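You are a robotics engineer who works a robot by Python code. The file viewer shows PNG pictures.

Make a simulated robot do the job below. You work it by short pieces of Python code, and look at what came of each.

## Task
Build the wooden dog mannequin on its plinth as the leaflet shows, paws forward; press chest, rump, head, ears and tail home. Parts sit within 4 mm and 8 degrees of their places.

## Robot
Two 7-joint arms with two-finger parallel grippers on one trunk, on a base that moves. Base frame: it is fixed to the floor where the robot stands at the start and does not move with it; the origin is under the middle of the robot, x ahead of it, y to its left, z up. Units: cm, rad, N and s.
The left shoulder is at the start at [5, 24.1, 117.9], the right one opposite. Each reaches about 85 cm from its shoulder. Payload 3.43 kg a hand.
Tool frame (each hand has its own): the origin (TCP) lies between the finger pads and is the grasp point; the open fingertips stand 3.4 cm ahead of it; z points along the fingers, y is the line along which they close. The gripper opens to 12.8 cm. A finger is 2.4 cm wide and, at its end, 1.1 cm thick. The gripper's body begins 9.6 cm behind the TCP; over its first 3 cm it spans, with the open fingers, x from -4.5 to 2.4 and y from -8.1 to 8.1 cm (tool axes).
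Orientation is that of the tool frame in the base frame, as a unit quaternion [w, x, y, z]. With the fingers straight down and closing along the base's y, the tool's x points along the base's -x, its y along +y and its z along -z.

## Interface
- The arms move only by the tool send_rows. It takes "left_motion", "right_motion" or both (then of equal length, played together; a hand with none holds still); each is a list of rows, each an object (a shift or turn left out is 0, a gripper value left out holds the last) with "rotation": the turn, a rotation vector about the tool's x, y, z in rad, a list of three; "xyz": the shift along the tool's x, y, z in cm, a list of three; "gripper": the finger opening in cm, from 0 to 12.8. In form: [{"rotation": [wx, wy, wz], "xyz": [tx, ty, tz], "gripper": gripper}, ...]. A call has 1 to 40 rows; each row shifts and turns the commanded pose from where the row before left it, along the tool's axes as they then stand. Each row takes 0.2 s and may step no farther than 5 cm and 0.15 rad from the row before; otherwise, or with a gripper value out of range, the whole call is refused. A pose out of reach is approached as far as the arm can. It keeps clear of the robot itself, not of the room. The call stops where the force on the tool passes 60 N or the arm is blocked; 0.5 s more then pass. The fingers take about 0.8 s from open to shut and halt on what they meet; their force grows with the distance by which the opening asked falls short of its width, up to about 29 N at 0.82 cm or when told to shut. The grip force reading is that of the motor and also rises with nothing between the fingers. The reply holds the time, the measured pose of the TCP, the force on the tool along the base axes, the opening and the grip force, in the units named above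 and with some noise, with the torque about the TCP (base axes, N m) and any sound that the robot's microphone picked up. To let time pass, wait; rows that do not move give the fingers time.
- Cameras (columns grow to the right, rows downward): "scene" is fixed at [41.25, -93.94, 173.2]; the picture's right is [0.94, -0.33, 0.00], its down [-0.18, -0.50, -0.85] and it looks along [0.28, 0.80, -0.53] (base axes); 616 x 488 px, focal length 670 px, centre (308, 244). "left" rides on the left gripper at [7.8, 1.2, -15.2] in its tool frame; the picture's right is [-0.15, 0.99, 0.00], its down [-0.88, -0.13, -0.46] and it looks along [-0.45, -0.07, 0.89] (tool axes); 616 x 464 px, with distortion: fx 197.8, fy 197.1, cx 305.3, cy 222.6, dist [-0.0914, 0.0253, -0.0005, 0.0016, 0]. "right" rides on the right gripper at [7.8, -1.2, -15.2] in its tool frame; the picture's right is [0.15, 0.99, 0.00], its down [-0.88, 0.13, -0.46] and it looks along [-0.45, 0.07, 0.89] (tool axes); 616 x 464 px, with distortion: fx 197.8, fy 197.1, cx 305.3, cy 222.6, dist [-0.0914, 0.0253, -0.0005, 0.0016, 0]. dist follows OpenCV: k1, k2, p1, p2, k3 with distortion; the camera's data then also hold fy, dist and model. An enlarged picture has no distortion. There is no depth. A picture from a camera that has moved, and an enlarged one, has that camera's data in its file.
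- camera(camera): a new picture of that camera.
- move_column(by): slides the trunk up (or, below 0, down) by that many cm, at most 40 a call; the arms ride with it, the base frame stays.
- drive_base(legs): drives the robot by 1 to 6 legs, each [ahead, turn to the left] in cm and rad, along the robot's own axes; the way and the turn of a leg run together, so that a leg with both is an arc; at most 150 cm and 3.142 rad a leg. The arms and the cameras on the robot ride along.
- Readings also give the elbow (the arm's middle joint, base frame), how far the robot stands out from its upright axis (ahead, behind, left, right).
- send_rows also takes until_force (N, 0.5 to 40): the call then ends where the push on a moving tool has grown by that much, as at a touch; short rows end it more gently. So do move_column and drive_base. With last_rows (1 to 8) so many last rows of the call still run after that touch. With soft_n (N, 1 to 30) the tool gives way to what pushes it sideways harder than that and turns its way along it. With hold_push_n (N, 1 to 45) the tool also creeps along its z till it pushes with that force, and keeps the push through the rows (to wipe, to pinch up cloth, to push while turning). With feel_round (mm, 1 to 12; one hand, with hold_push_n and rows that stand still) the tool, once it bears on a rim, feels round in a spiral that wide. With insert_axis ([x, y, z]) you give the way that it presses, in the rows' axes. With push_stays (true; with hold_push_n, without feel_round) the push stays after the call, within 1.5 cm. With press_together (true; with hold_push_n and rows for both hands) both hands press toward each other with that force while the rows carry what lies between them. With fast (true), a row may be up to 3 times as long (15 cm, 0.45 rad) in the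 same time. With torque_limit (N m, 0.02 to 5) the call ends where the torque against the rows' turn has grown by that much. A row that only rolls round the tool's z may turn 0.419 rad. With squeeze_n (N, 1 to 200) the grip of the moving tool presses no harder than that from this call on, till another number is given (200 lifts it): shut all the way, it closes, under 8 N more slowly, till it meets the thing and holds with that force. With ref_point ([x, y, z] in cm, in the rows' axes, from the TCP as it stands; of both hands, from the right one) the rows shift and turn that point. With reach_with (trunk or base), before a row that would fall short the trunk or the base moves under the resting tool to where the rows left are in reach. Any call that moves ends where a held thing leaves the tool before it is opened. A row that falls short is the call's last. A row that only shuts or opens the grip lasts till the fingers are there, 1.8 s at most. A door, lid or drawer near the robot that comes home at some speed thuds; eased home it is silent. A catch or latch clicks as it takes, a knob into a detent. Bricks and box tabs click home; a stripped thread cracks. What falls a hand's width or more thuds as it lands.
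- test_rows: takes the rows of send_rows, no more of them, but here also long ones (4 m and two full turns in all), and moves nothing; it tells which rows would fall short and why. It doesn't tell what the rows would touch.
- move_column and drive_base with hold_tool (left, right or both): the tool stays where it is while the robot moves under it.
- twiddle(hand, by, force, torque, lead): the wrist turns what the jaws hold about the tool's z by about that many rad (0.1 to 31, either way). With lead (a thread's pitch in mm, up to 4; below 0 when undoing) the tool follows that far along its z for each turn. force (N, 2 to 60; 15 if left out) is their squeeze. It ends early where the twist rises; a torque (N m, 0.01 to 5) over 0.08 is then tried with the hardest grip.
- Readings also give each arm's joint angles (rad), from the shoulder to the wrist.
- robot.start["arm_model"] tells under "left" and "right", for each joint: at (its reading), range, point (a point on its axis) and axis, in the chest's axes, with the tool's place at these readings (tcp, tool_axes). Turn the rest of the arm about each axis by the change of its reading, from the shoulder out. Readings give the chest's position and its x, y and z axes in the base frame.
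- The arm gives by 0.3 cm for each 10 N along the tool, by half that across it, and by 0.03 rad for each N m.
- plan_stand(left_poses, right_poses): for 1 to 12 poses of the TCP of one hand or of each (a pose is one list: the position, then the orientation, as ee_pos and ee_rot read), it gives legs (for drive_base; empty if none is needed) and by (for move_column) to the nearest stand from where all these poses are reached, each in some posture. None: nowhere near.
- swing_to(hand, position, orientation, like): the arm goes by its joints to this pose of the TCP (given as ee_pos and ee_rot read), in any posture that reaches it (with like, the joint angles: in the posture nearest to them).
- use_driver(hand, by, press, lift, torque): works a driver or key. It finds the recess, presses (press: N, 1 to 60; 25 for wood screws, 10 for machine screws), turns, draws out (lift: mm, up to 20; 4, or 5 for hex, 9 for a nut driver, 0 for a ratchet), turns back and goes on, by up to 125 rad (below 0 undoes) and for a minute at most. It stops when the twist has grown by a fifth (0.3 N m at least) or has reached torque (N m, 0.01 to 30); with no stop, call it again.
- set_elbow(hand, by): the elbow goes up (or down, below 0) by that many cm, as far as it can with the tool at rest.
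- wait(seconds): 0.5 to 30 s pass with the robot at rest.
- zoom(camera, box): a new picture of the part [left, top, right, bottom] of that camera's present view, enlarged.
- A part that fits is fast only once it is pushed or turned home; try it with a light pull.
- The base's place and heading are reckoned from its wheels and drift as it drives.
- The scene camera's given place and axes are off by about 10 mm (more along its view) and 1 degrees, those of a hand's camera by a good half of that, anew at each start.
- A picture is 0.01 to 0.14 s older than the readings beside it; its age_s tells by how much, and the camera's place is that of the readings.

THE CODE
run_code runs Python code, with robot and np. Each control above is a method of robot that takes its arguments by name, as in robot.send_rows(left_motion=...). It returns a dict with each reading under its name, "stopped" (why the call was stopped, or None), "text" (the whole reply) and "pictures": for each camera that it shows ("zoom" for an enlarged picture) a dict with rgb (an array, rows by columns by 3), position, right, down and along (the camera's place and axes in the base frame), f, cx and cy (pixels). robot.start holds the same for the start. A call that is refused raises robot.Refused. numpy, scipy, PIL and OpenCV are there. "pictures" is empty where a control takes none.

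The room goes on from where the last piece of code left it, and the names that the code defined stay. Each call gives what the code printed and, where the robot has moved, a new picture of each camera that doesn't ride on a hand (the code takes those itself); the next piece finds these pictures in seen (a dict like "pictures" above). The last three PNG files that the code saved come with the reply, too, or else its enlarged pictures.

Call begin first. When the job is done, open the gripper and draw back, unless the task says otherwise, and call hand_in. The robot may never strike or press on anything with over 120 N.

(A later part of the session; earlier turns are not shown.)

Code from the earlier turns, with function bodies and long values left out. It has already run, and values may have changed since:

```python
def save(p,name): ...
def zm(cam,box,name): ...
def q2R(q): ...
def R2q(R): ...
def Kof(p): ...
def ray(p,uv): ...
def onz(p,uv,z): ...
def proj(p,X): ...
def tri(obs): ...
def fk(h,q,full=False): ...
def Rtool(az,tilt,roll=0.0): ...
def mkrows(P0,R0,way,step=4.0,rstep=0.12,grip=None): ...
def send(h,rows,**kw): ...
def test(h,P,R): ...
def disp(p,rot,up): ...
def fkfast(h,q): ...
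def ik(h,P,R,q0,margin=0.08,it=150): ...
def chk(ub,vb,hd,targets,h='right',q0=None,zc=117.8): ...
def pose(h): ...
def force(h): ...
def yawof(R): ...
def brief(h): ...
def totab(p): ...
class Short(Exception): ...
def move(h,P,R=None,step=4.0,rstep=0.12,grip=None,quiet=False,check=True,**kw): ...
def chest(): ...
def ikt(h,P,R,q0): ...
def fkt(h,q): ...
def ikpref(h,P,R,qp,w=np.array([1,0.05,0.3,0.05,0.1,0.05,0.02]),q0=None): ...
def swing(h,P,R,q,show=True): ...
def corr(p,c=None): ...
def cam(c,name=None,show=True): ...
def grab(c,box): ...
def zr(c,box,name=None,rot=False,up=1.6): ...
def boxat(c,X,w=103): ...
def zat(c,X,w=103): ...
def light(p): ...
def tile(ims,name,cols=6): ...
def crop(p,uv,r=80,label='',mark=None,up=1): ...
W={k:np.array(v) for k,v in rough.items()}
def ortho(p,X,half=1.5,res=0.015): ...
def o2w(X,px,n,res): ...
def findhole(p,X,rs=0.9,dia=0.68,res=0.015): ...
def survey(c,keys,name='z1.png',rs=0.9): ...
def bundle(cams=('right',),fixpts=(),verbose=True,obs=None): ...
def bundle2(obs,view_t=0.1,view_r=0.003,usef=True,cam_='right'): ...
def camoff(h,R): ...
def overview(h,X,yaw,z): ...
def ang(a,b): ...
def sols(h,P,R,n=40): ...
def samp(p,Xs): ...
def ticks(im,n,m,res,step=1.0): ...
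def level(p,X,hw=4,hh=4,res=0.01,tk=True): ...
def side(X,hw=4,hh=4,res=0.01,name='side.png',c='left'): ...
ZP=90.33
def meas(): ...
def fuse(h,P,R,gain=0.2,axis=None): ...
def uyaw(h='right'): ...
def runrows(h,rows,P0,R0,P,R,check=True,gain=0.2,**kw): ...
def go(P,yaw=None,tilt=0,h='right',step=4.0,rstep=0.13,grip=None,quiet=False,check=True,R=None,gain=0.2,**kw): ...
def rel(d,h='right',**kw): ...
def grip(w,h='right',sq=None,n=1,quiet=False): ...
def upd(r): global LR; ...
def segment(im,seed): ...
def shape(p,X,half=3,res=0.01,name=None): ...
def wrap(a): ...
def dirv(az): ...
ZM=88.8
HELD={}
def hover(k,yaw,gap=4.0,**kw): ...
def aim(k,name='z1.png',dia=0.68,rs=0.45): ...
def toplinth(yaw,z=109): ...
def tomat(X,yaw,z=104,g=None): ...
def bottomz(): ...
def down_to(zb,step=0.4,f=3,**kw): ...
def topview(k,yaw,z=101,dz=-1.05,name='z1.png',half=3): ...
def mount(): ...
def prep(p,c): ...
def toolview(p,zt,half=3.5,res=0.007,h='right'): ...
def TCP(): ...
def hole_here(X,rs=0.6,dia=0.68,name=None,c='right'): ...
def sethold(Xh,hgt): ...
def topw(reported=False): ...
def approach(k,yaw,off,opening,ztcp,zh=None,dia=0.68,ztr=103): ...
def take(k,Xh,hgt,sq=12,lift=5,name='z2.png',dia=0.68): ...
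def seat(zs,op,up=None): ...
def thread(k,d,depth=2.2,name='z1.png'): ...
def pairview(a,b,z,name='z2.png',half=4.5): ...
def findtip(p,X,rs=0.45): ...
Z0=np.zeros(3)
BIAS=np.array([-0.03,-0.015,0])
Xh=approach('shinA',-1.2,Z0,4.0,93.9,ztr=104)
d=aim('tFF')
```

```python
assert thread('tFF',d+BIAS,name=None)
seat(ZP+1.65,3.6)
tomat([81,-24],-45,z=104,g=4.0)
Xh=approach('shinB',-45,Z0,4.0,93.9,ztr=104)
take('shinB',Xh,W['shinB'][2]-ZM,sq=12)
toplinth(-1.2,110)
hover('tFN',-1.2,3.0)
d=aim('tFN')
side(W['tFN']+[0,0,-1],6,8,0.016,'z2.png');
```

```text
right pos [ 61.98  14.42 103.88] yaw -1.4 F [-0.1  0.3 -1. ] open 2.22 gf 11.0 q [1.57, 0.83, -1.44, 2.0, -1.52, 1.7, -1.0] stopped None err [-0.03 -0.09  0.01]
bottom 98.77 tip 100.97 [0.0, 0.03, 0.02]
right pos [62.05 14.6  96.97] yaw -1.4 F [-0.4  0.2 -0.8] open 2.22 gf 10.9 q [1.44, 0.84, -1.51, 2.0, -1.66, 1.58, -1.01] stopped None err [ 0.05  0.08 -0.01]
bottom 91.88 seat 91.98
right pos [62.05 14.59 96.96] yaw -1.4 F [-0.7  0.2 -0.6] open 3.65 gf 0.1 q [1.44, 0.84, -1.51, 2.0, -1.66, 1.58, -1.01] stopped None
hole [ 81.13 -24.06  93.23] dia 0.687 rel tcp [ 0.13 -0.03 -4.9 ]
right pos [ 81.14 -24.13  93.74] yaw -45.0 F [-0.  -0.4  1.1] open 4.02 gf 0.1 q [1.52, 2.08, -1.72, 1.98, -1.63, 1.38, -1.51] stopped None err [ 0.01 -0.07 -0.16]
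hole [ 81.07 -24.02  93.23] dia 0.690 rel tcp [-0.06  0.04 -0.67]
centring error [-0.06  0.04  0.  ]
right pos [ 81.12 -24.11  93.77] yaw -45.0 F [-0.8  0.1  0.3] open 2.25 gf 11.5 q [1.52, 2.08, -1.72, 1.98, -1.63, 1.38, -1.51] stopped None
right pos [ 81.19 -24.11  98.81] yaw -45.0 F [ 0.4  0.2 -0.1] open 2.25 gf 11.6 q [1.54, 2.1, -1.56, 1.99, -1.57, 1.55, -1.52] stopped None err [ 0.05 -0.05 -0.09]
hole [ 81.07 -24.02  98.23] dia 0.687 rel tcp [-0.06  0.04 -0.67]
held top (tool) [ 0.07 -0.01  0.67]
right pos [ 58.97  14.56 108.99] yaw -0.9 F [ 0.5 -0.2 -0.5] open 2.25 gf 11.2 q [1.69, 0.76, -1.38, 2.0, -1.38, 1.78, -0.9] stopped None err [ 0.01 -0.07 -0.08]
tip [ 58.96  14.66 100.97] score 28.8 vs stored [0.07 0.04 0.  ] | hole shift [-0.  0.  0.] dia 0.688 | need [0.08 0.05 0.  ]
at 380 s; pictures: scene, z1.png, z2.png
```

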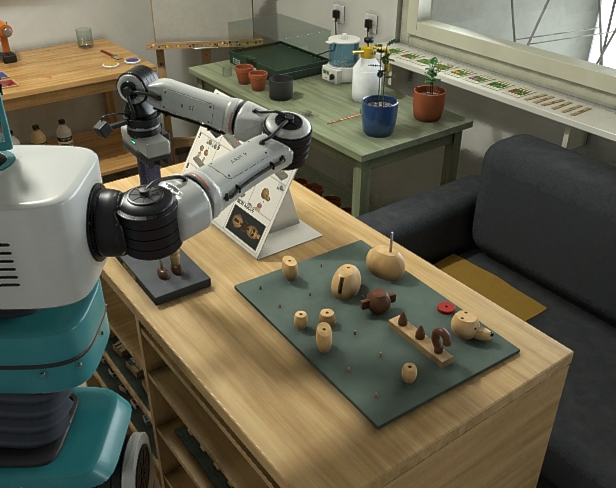

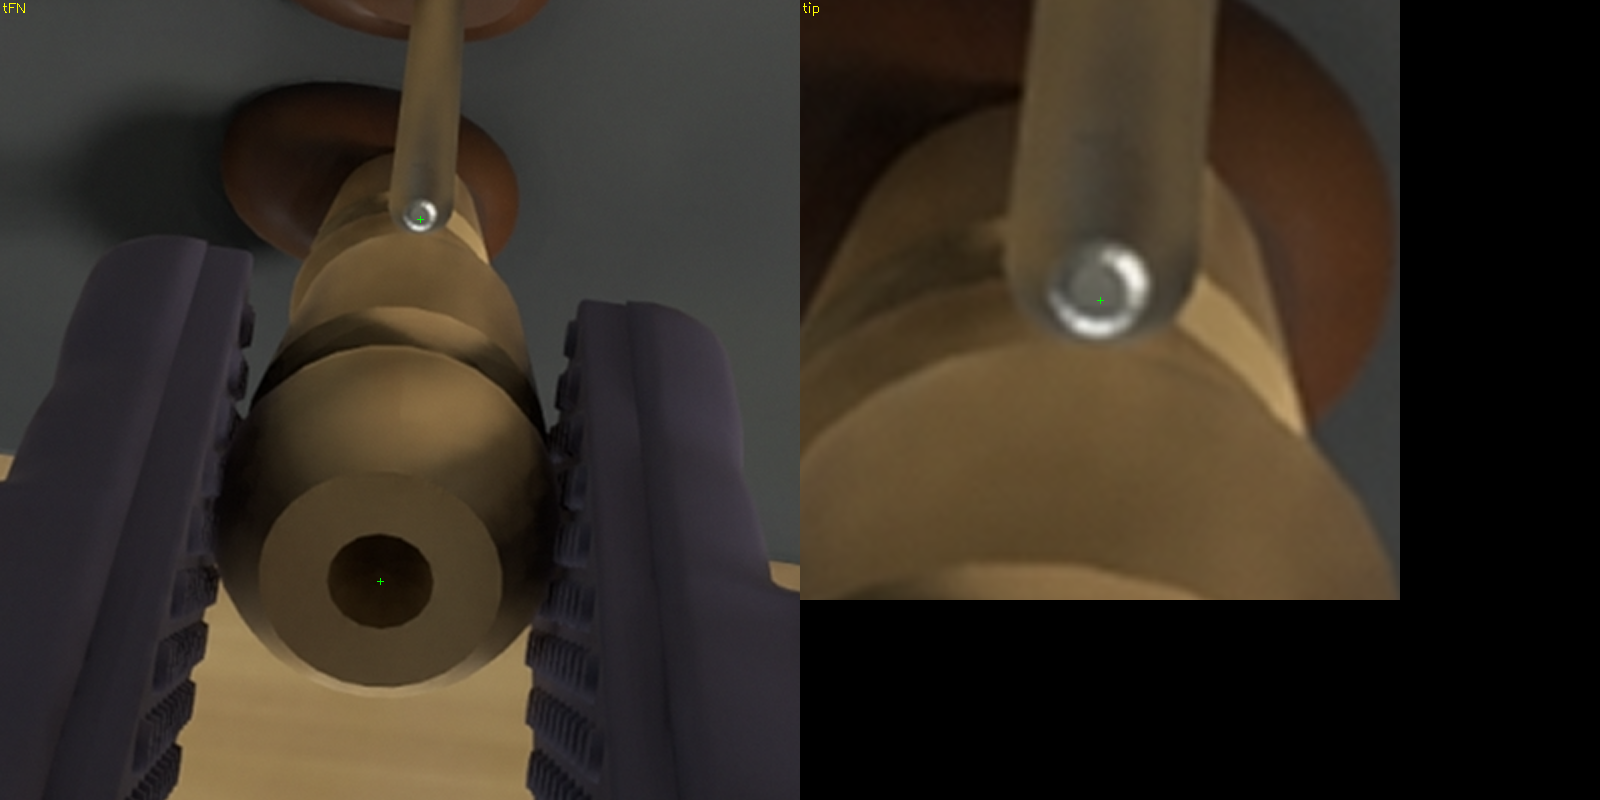

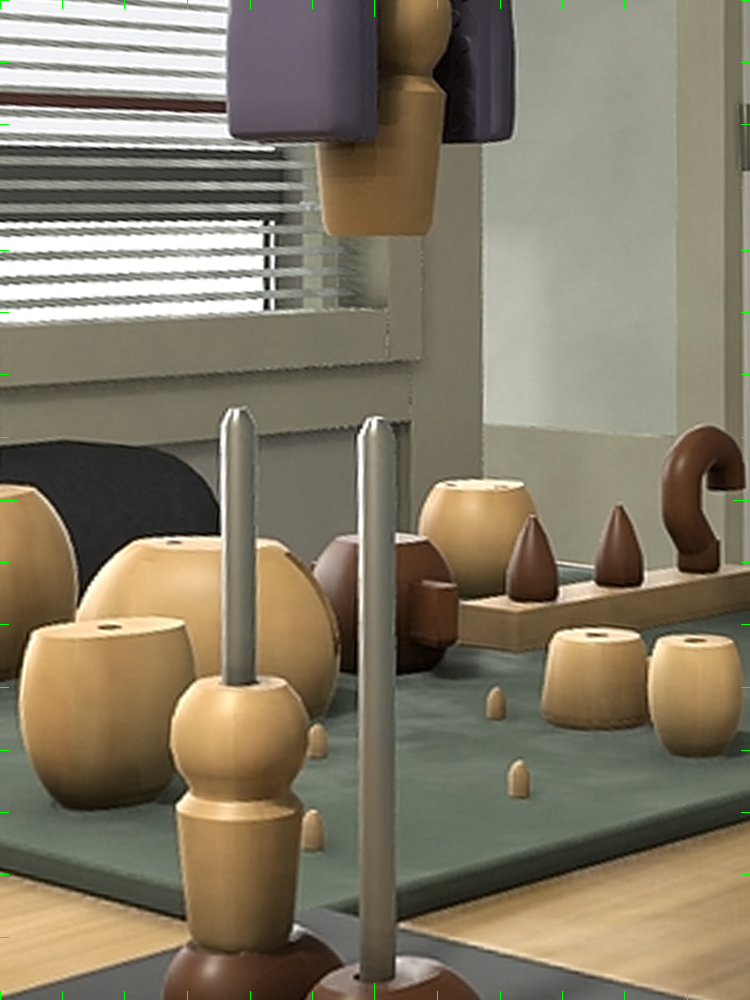

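```python
assert thread('tFN',d+BIAS,name=None)
seat(ZP+1.65,3.6)
side([60.6,21.5,95.5],10,7,0.02,'z3.png')
tomat([76,-24],-60,z=104,g=6.5)
azB=topview('thighB',-60,z=104,dz=-1.6,name='z1.png',half=3.5)
azA=topview('thighA',-90,z=105,dz=-1.6,name='z2.png',half=3.5)
```

```text
right pos [ 58.96  14.68 103.73] yaw -0.8 F [-0.1  0.  -0.1] open 2.25 gf 11.4 q [1.58, 0.78, -1.43, 2.04, -1.49, 1.7, -0.91] stopped None err [-0.05  0.03 -0.14]
bottom 98.77 tip 100.97 [0.0, 0.01, 0.02]
right pos [58.97 14.62 96.92] yaw -0.8 F [0.4 0.7 1.4] open 2.25 gf 11.1 q [1.45, 0.78, -1.51, 2.05, -1.66, 1.59, -0.92] stopped None err [-0.04 -0.03 -0.06]
bottom 91.88 seat 91.98
right pos [59.06 14.57 96.74] yaw -0.8 F [-0.3  0.4  0.1] open 3.63 gf 0.1 q [1.45, 0.78, -1.51, 2.05, -1.66, 1.58, -0.92] stopped None
thighB hole [ 73.61 -23.76  93.44] centre [ 73.6  -23.77  91.84] az -122.0 L 5.02 W 3.04 off 0.01
thighA hole [81.72 -0.73 93.46] centre [81.73 -0.71 91.86] az 78.5 L 5.00 W 3.04 off 0.02
at 397 s; pictures: scene, z3.png, z1.png, z2.png
```

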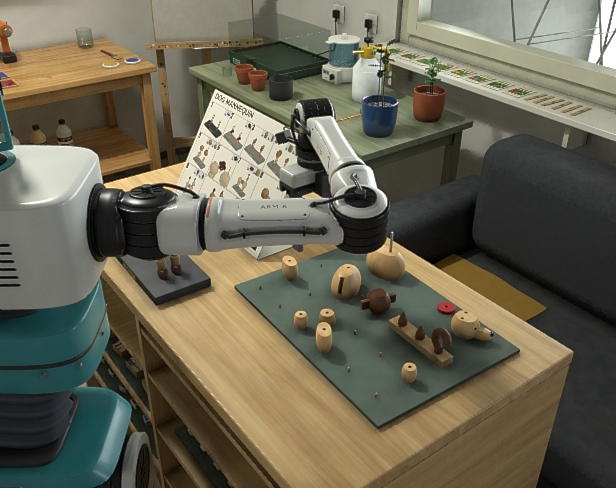

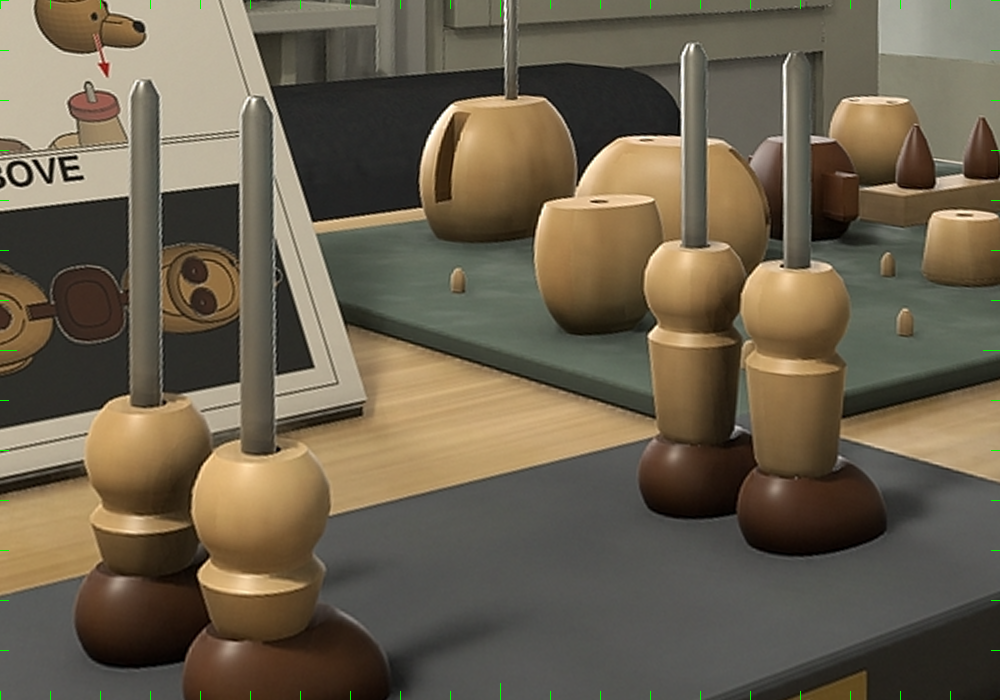

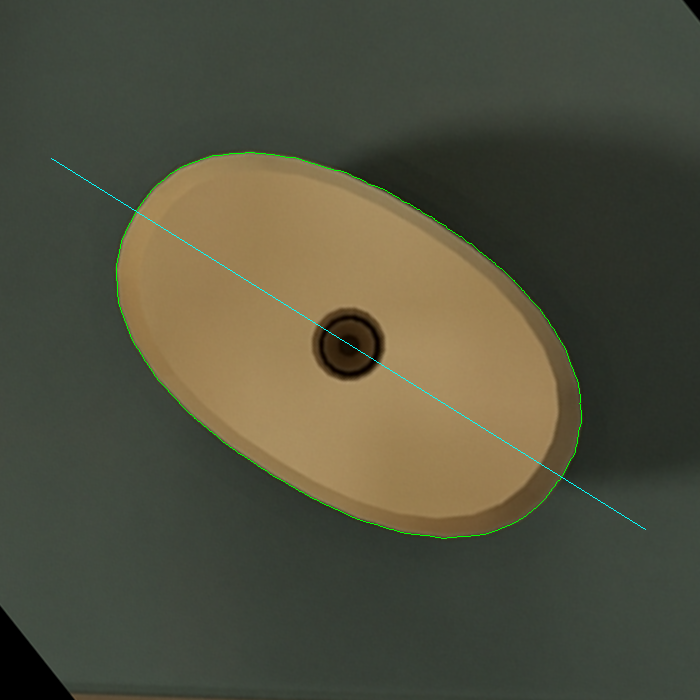

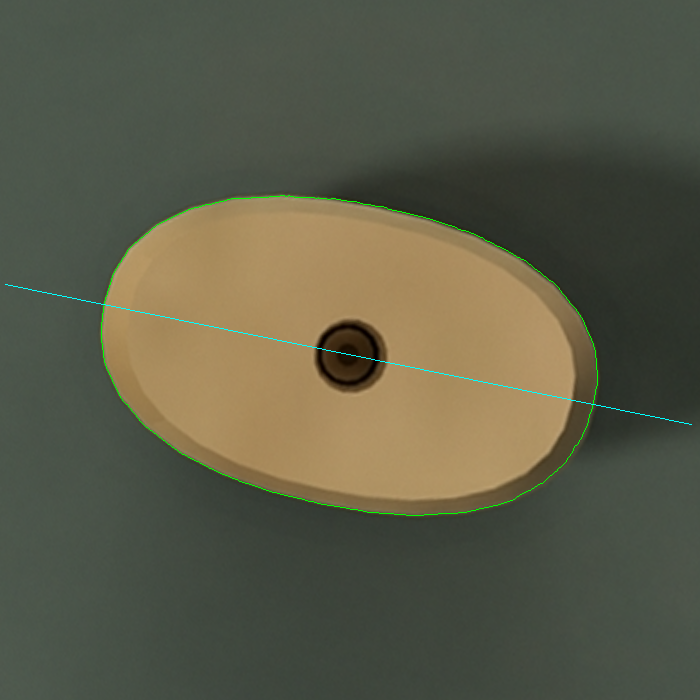

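```python
go([78,-3,105],-11.5)
pr=cam('right')
for X in ([80.3,9.3,88.2],[95,9.3,114],[88,9.3,101.5]): print(X,proj(pr,X))
```

```text
right pos [ 78.12  -2.92 104.97] yaw -11.3 F [ 0.  -0.5 -0.5] open 6.55 gf 0.1 q [1.41, 1.49, -1.21, 2.0, -1.5, 1.76, -1.49] stopped None err [ 0.12  0.08 -0.03]
[80.3, 9.3, 88.2] [375.135 187.907]
[95, 9.3, 114] [444.884 435.44 ]
[88, 9.3, 101.5] [401.149 278.968]
at 400 s; pictures: scene, right.png
```

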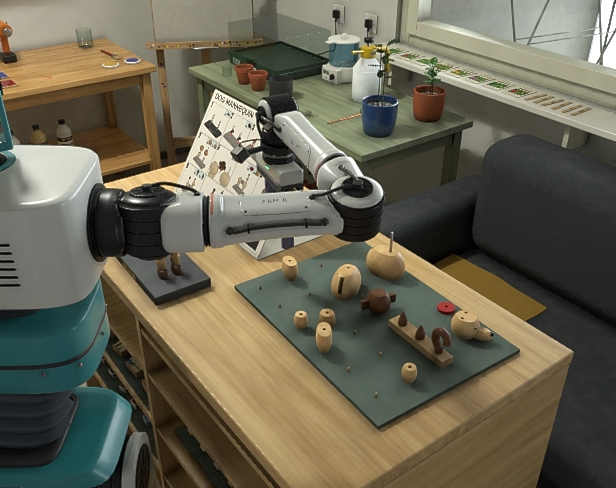

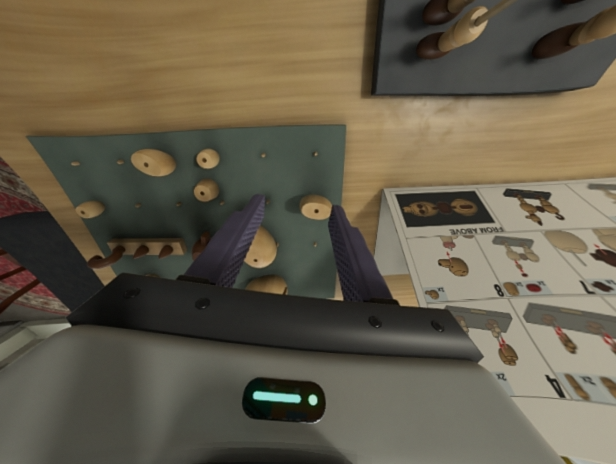

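```python
Xh=approach('thighA',azA-90,Z0,6.6,94.0,ztr=104)
take('thighA',Xh,W['thighA'][2]-ZM,sq=12)
go([*TCP()[:2],106],quiet=True);go([72,-3,107.5],quiet=True);go([64,5,110],-1.2,quiet=True)
hover('tRF',-1.2,3.2)
d=aim('tRF')
side(W['tRF']+[0,0,3],4,4,0.01,'z3.png');
```

```text
hole [81.68 -0.81 93.46] dia 0.683 rel tcp [-0.12 -0.14 -4.9 ]
right pos [81.68 -0.75 93.88] yaw -11.5 F [-0.3 -0.5  0.7] open 6.55 gf 0.1 q [1.18, 1.4, -1.32, 1.82, -1.66, 1.46, -1.57] stopped None err [-0.    0.07 -0.12]
hole [81.74 -0.71 93.46] dia 0.684 rel tcp [ 0.05  0.11 -0.54]
centring error [0.05 0.11 0.  ]
right pos [81.66 -0.69 94.12] yaw -11.5 F [0.5 0.2 3.1] open 4.8 gf 11.5 q [1.19, 1.4, -1.32, 1.82, -1.66, 1.47, -1.57] stopped None
right pos [81.59 -0.79 99.15] yaw -11.5 F [-0.1  0.   0.4] open 4.8 gf 10.7 q [1.26, 1.42, -1.24, 1.84, -1.61, 1.6, -1.57] stopped None err [-0.09  0.02  0.15]
hole [81.66 -0.82 98.46] dia 0.679 rel tcp [-0.02 -0.01 -0.54]
held top (tool) [ 0.02 -0.02  0.54]
right pos [ 62.55  28.6  109.29] yaw -0.9 F [ 1.1  0.1 -1. ] open 4.8 gf 11.1 q [1.7, 0.4, -1.46, 1.34, -1.5, 1.76, -1.22] stopped None err [-0.25  0.06 -0.08]
tip [ 63.03  28.43 100.97] score 8.4 vs stored [ 0.25 -0.09  0.  ] | hole shift [ 0. -0.  0.] dia 0.680 | need [ 0.3  -0.11  0.  ]
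at 414 s; pictures: scene, z2.png, z1.png, z3.png
```

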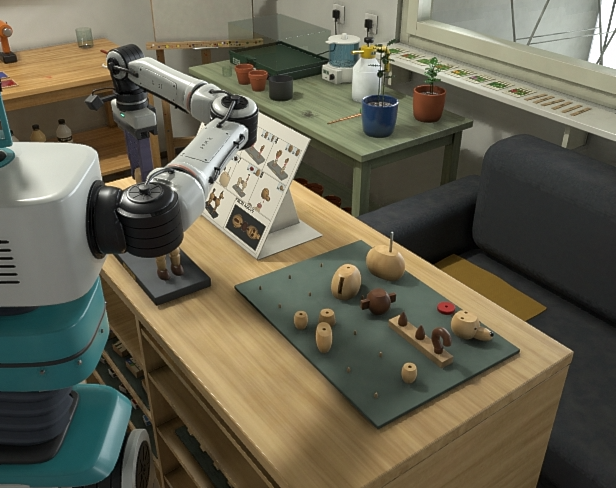

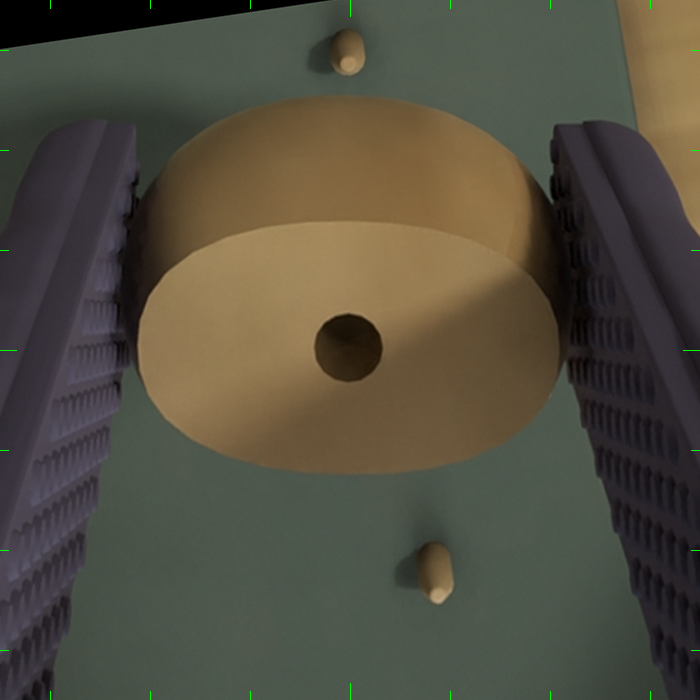

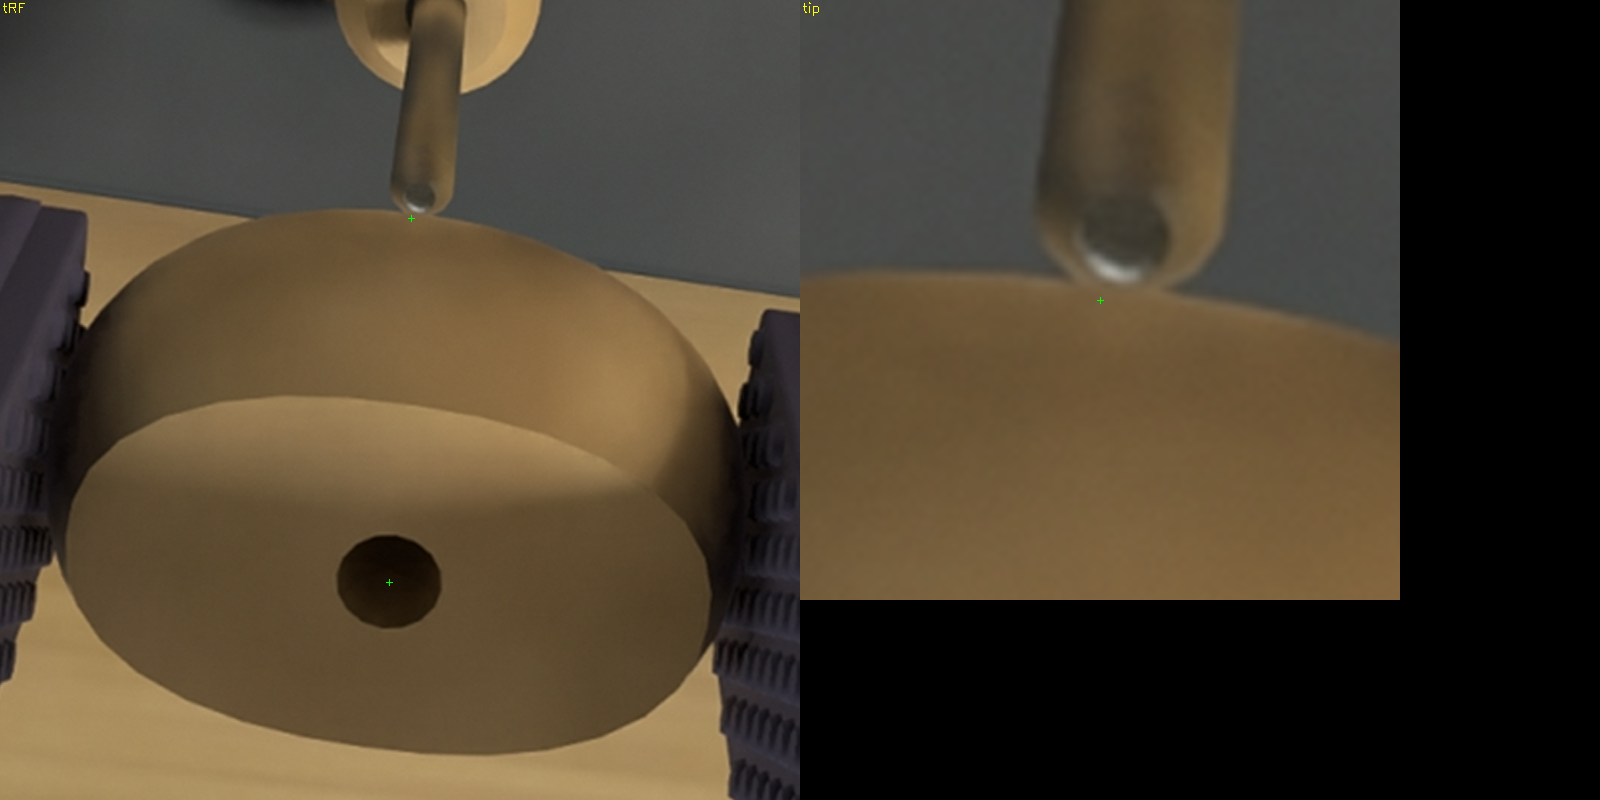

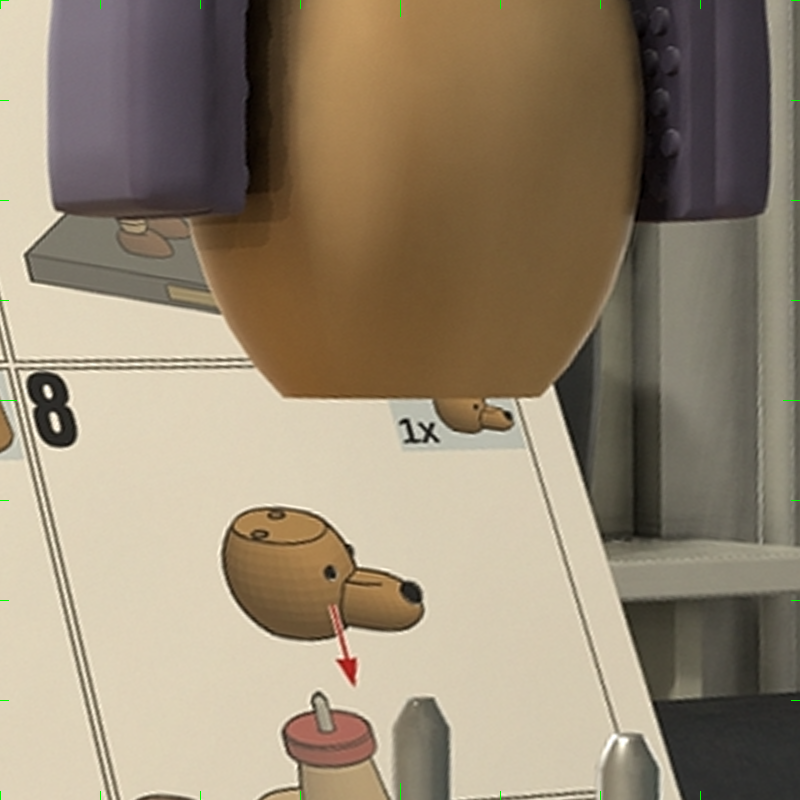

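```python
HELD['top'][2]+=0.1
assert thread('tRF',[0.05,-0.08],name=None)
seat(ZP+1.63+3.02,6.2)
pairview('tRF','tRN',99.6,'z1.png')
side([60.6,26,96],8,6,0.02,'z2.png');
```

```text
right pos [ 62.63  28.47 104.16] yaw -1.0 F [-1.7  2.2  0.9] open 4.8 gf 10.7 q [1.61, 0.43, -1.49, 1.39, -1.55, 1.67, -1.21] stopped None err [-0.16 -0.01  0.09]
bottom 98.77 tip 100.97 [0.05, 0.13, 0.02]
right pos [ 62.75  28.51 100.25] yaw -1.0 F [-2.1  2.3  1.4] open 4.8 gf 11.3 q [1.55, 0.43, -1.52, 1.4, -1.6, 1.61, -1.2] stopped None err [-0.04  0.04  0.07]
bottom 94.88 seat 94.98
right pos [62.88 28.4  99.96] yaw -0.9 F [0.7 0.4 1.1] open 6.19 gf 0.0 q [1.55, 0.43, -1.52, 1.39, -1.6, 1.61, -1.21] stopped None
at 424 s; pictures: scene, z1.png, z2.png
```

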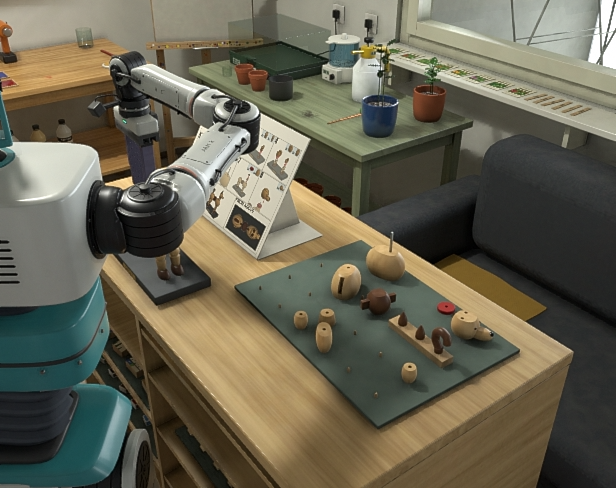

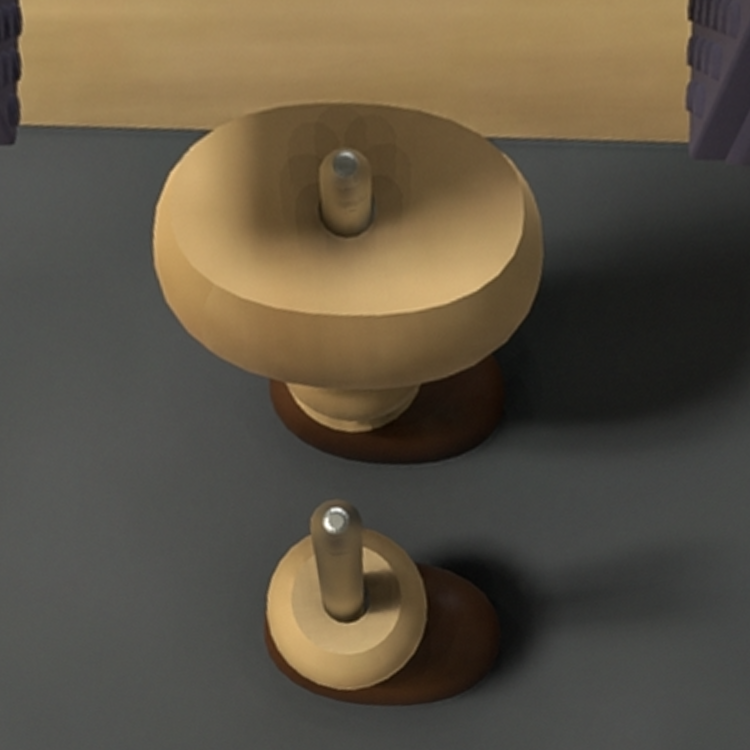

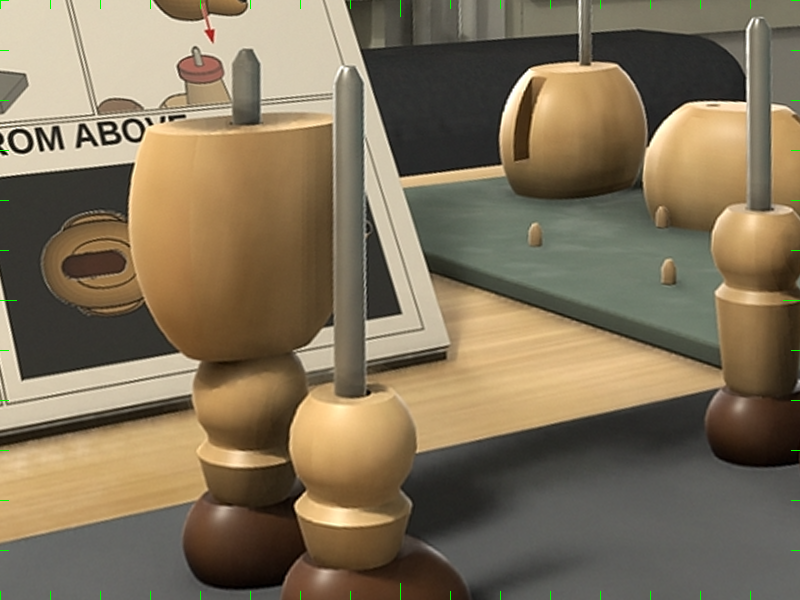

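```python
def aim(k,name='z1.png',dia=0.68,rs=0.3):
    global AIM
    cam('right',show=False);T=topw();p=zat('right',(T+W[k])/2,90)
    b=findhole(p,T,0.4,dia);t=findtip(p,W[k],rs)
    if b is None: print('held hole not found; using stored');b=(proj(p,T),T,0)
    d=t[1]-b[1];d[2]=0
    print('tip',t[1].round(2),'score %.1f'%t[2],'vs stored',(t[1]-W[k]).round(2),'| hole shift',(b[1]-T).round(2),'dia %.3f'%b[2],'| need',d.round(2))
    AIM=(p,b,t,k)
    if name: tile([crop(p,(b[0]+t[0])/2,200,k,[b[0],t[0]],2),crop(p,t[0],50,'tip',t[0],6)],name)
    return d
def byeye(x,y):
    p,b,t,k=AIM;uv=t[0]+(np.array([x,y])-[1100,300])/6;X=onz(p,uv,W[k][2]);d=X-b[1];d[2]=0;print('tip',X.round(2),'need',d.round(2));return d
tomat([74,-23],-32,z=104,g=6.4)
Xh=approach('thighB',azB+90,Z0,6.4,94.0,ztr=104)
take('thighB',Xh,W['thighB'][2]-ZM,sq=12)
HELD['top'][2]+=0.08
toplinth(-1.2,110)
hover('tRN',-1.2,3.6)
d=aim('tRN')
side(W['tRN']+[0,0,3],4,4,0.01,'z3.png');
```

```text
hole [ 73.55 -23.83  93.44] dia 0.682 rel tcp [-0.02 -0.06 -4.93]
right pos [ 73.54 -23.83  93.98] yaw -32.1 F [-0.4  0.2  1. ] open 6.41 gf 0.1 q [1.54, 2.26, -1.76, 2.27, -1.7, 1.4, -1.62] stopped None err [-0.   -0.01 -0.02]
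hole [ 73.58 -23.75  93.44] dia 0.685 rel tcp [ 0.03  0.08 -0.56]
centring error [0.03 0.08 0.  ]
right pos [ 73.56 -23.82  93.99] yaw -32.1 F [0.4 1.  0.2] open 4.81 gf 10.7 q [1.54, 2.26, -1.76, 2.27, -1.7, 1.4, -1.62] stopped None
right pos [ 73.38 -23.93  99.05] yaw -32.1 F [-0.6  0.1 -0.5] open 4.81 gf 11.4 q [1.56, 2.28, -1.58, 2.29, -1.58, 1.56, -1.63] stopped None err [-0.17 -0.1   0.05]
hole [ 73.53 -23.83  98.44] dia 0.683 rel tcp [-0.02 -0.   -0.56]
held top (tool) [ 0.01 -0.01  0.56]
right pos [ 58.65  28.54 109.78] yaw -1.4 F [-0.1 -1.1  0.2] open 4.81 gf 11.6 q [1.69, 0.35, -1.41, 1.41, -1.49, 1.78, -1.1] stopped None err [-0.14 -0.09 -0.07]
tip [ 59.08  28.68 100.97] score 7.2 vs stored [0.3  0.07 0.  ] | hole shift [ 0.04 -0.    0.  ] dia 0.688 | need [0.29 0.08 0.  ]
at 442 s; pictures: scene, z2.png, z1.png, z3.png
```

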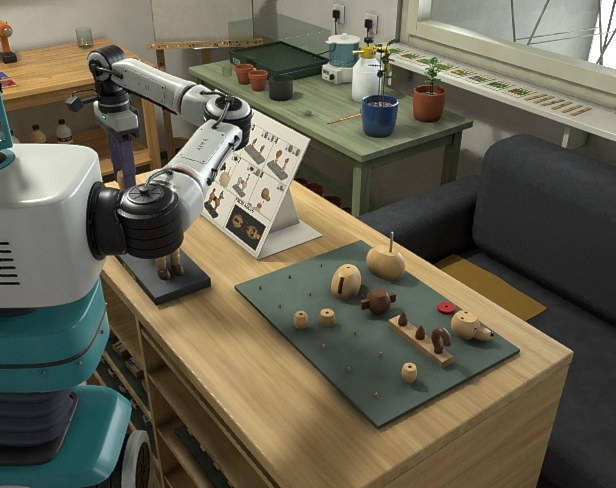

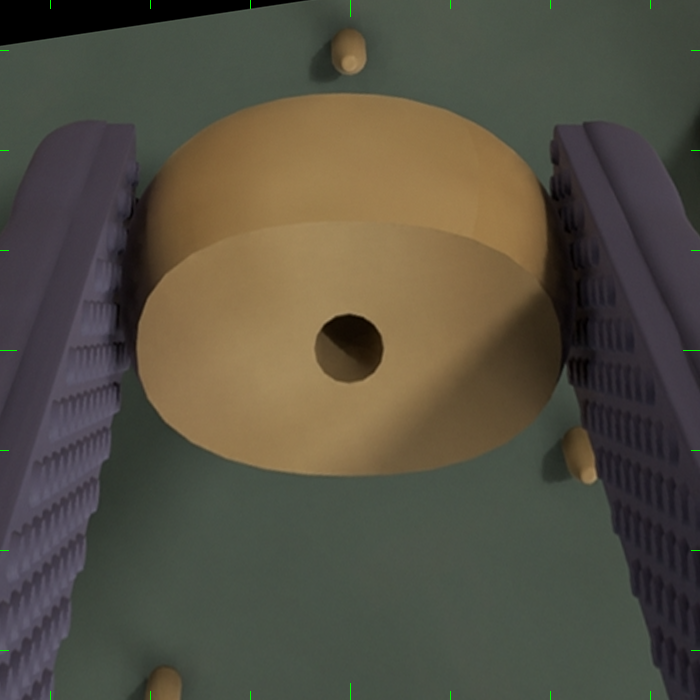

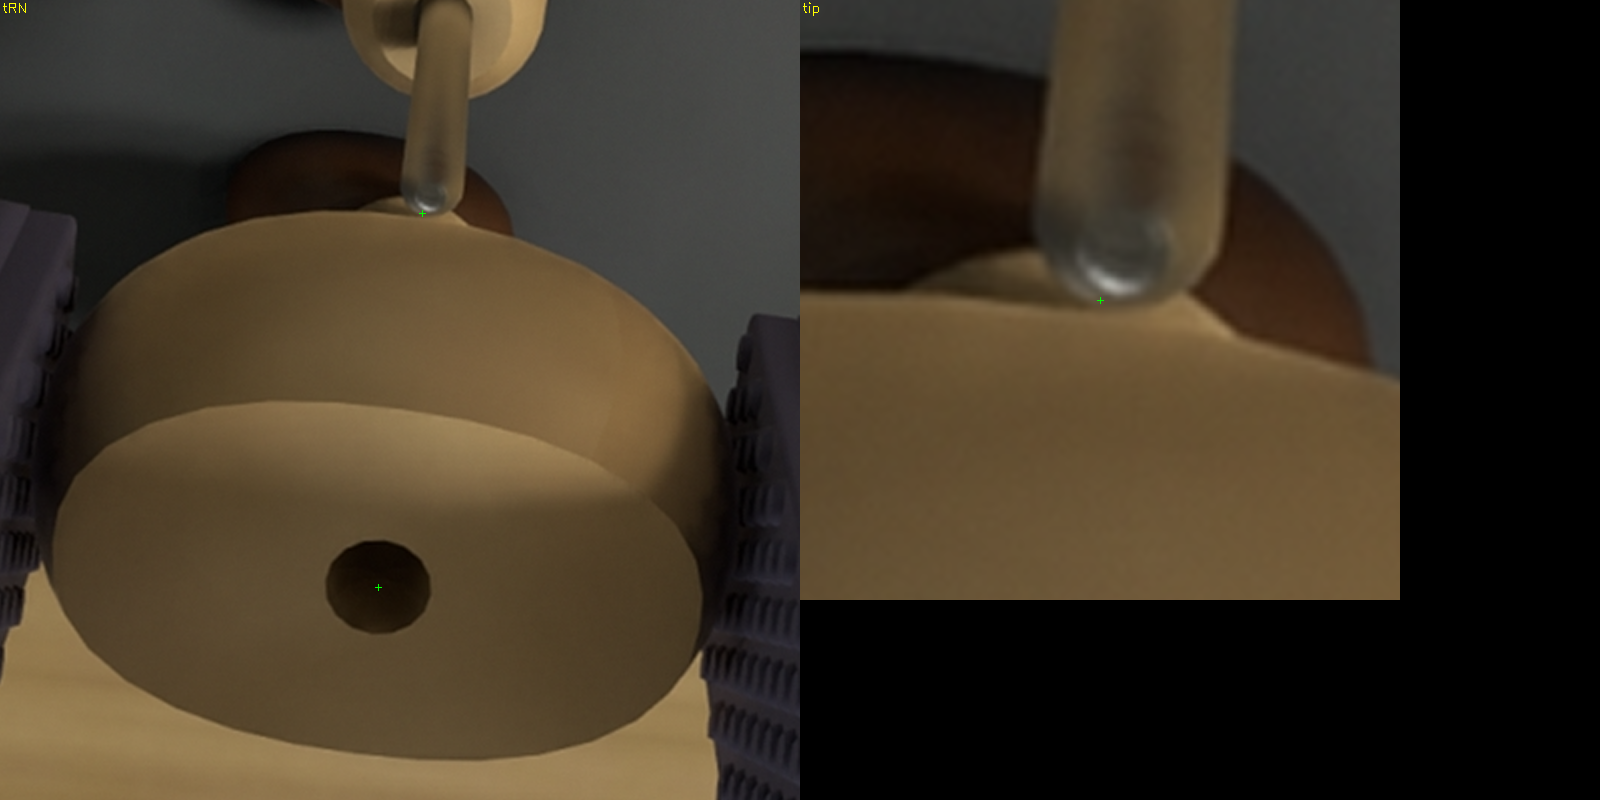

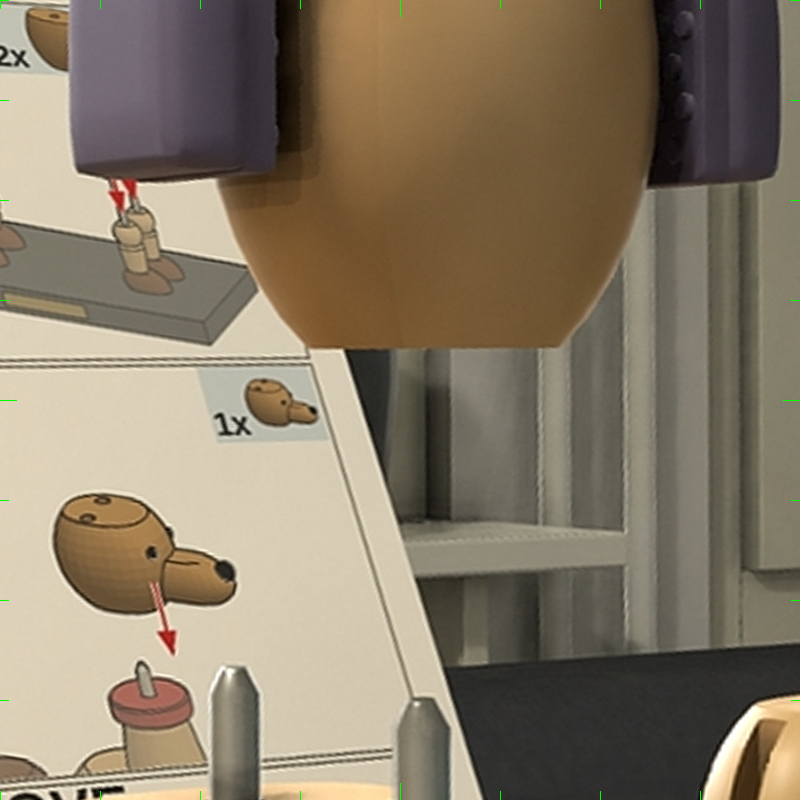

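```python
d=byeye(1122,250)
assert thread('tRN',d*0.8,name=None)
seat(ZP+1.63+3.02,6.2)
pairview('tRF','tRN',99.6,'z2.png')
tomat([74,-16],-30,z=104,g=4.4)
az=topview('armA',-30,z=102,dz=-1.4,name='z1.png')
```

```text
tip [ 58.91  28.73 100.97] need [0.12 0.13 0.  ]
right pos [ 58.8   28.77 105.2 ] yaw -1.2 F [-1.9 -1.3 -1.4] open 4.81 gf 11.7 q [1.62, 0.37, -1.47, 1.42, -1.53, 1.7, -1.1] stopped stopped in row 8 (right hand): the force on the tool changed by as much as was asked err [-0.05  0.06  1.15]
bottom 99.92 tip 100.97 [-0.1, 0.01, 0.01]
Traceback (most recent call last):
  File "code75", line 3, in <module>
    assert thread('tRN',d*0.8,name=None)
           ~~~~~~^^^^^^^^^^^^^^^^^^^^^^^
AssertionError
at 445 s; pictures: scene
```

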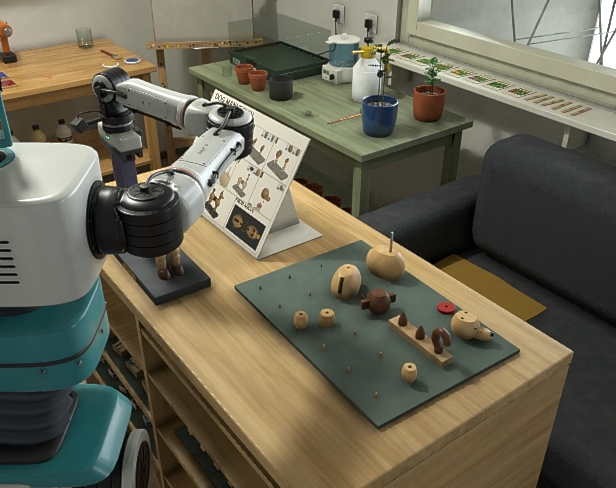

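```python
rel([-0.05,-0.06,-0.3],step=0.2,until_force=5)
seat(ZP+1.63+3.02,6.2)
pairview('tRF','tRN',99.6,'z2.png')
tomat([74,-16],-30,z=104,g=4.4)
az=topview('armA',-30,z=102,dz=-1.4,name='z1.png')
```

```text
right pos [ 58.8   28.58 104.99] yaw -1.4 F [-0.4  0.1 -0.3] open 4.81 gf 11.1 q [1.62, 0.37, -1.47, 1.43, -1.54, 1.69, -1.1] stopped None err [-0.   -0.07  0.09]
right pos [ 58.78  28.68 100.11] yaw -1.5 F [-0.5 -1.   0.3] open 4.81 gf 11.4 q [1.54, 0.38, -1.52, 1.45, -1.6, 1.61, -1.09] stopped None err [-0.02  0.03 -0.05]
bottom 94.88 seat 94.98
right pos [ 58.79  28.68 100.11] yaw -1.5 F [ 0.4 -0.7  0.3] open 6.2 gf 0.0 q [1.54, 0.38, -1.52, 1.45, -1.6, 1.61, -1.09] stopped None
armA hole [ 73.78 -16.1   92.05] centre [ 73.78 -16.11  90.65] az -58.0 L 2.72 W 2.70 off 0.01
at 460 s; pictures: scene, z2.png, z1.png
```

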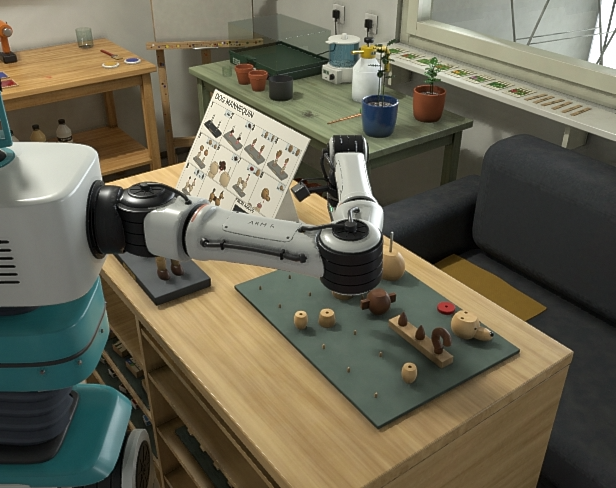

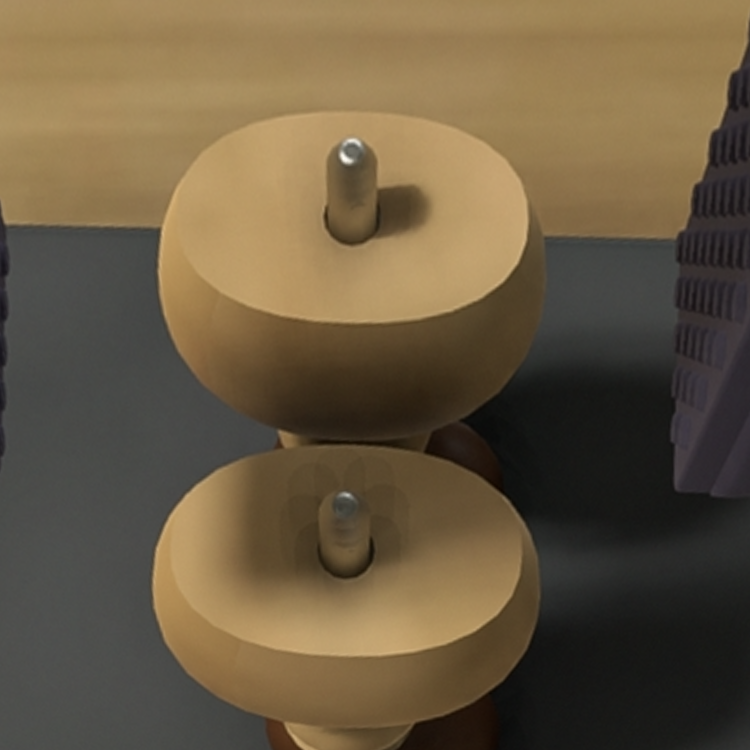

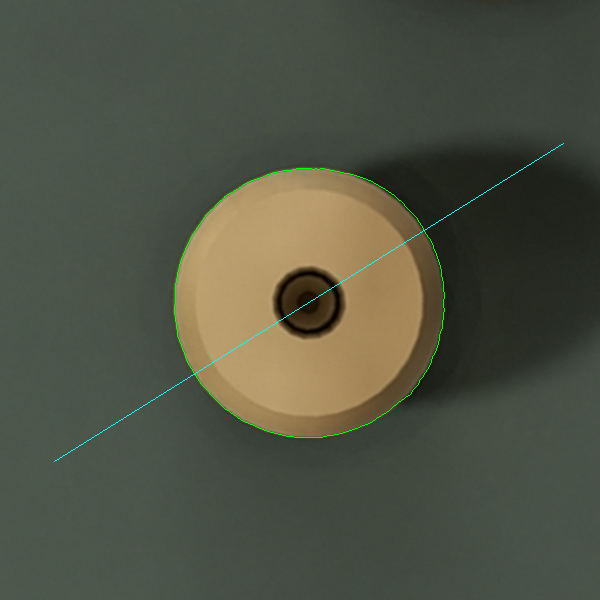

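```python
Xh=approach('armA',-22,Z0,4.3,93.1,ztr=102)
take('armA',Xh,W['armA'][2]-ZM,sq=12)
toplinth(-1.2,110)
hover('tFF',-1.2,3.6)
d=aim('tFF')
side(W['tFF']+[0,0,3],4,4,0.01,'z3.png');
```

```text
hole [ 73.78 -16.01  92.05] dia 0.684 rel tcp [-0.02  0.01 -4.91]
right pos [ 73.73 -16.02  93.06] yaw -22.0 F [-0.4 -0.4  0.9] open 4.36 gf 0.1 q [1.46, 1.98, -1.74, 2.27, -1.71, 1.34, -1.5] stopped None err [-0.04 -0.   -0.04]
hole [ 73.81 -15.96  92.05] dia 0.686 rel tcp [ 0.03  0.05 -1.05]
centring error [0.03 0.05 0.  ]
right pos [ 73.73 -16.03  93.05] yaw -22.2 F [-0.5 -0.2  0.4] open 2.57 gf 11.1 q [1.46, 1.98, -1.74, 2.27, -1.71, 1.34, -1.5] stopped None
right pos [ 73.89 -16.03  98.15] yaw -22.2 F [ 0.5 -0.8 -0.3] open 2.57 gf 11.4 q [1.51, 2.01, -1.57, 2.3, -1.59, 1.51, -1.52] stopped None err [ 0.11 -0.02  0.05]
hole [ 73.8  -16.03  97.05] dia 0.685 rel tcp [ 0.02 -0.01 -1.05]
held top (tool) [-0.03 -0.    1.05]
right pos [ 62.05  14.54 108.86] yaw -1.2 F [ 0.  -0.2 -1.2] open 2.57 gf 10.6 q [1.66, 0.81, -1.37, 1.95, -1.41, 1.8, -1.0] stopped None err [-0.   -0.02 -0.01]
tip [ 62.14  14.58 100.97] score 27.3 vs stored [0.05 0.04 0.  ] | hole shift [0. 0. 0.] dia 0.688 | need [0.05 0.04 0.  ]
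at 472 s; pictures: scene, z2.png, z1.png, z3.png
```

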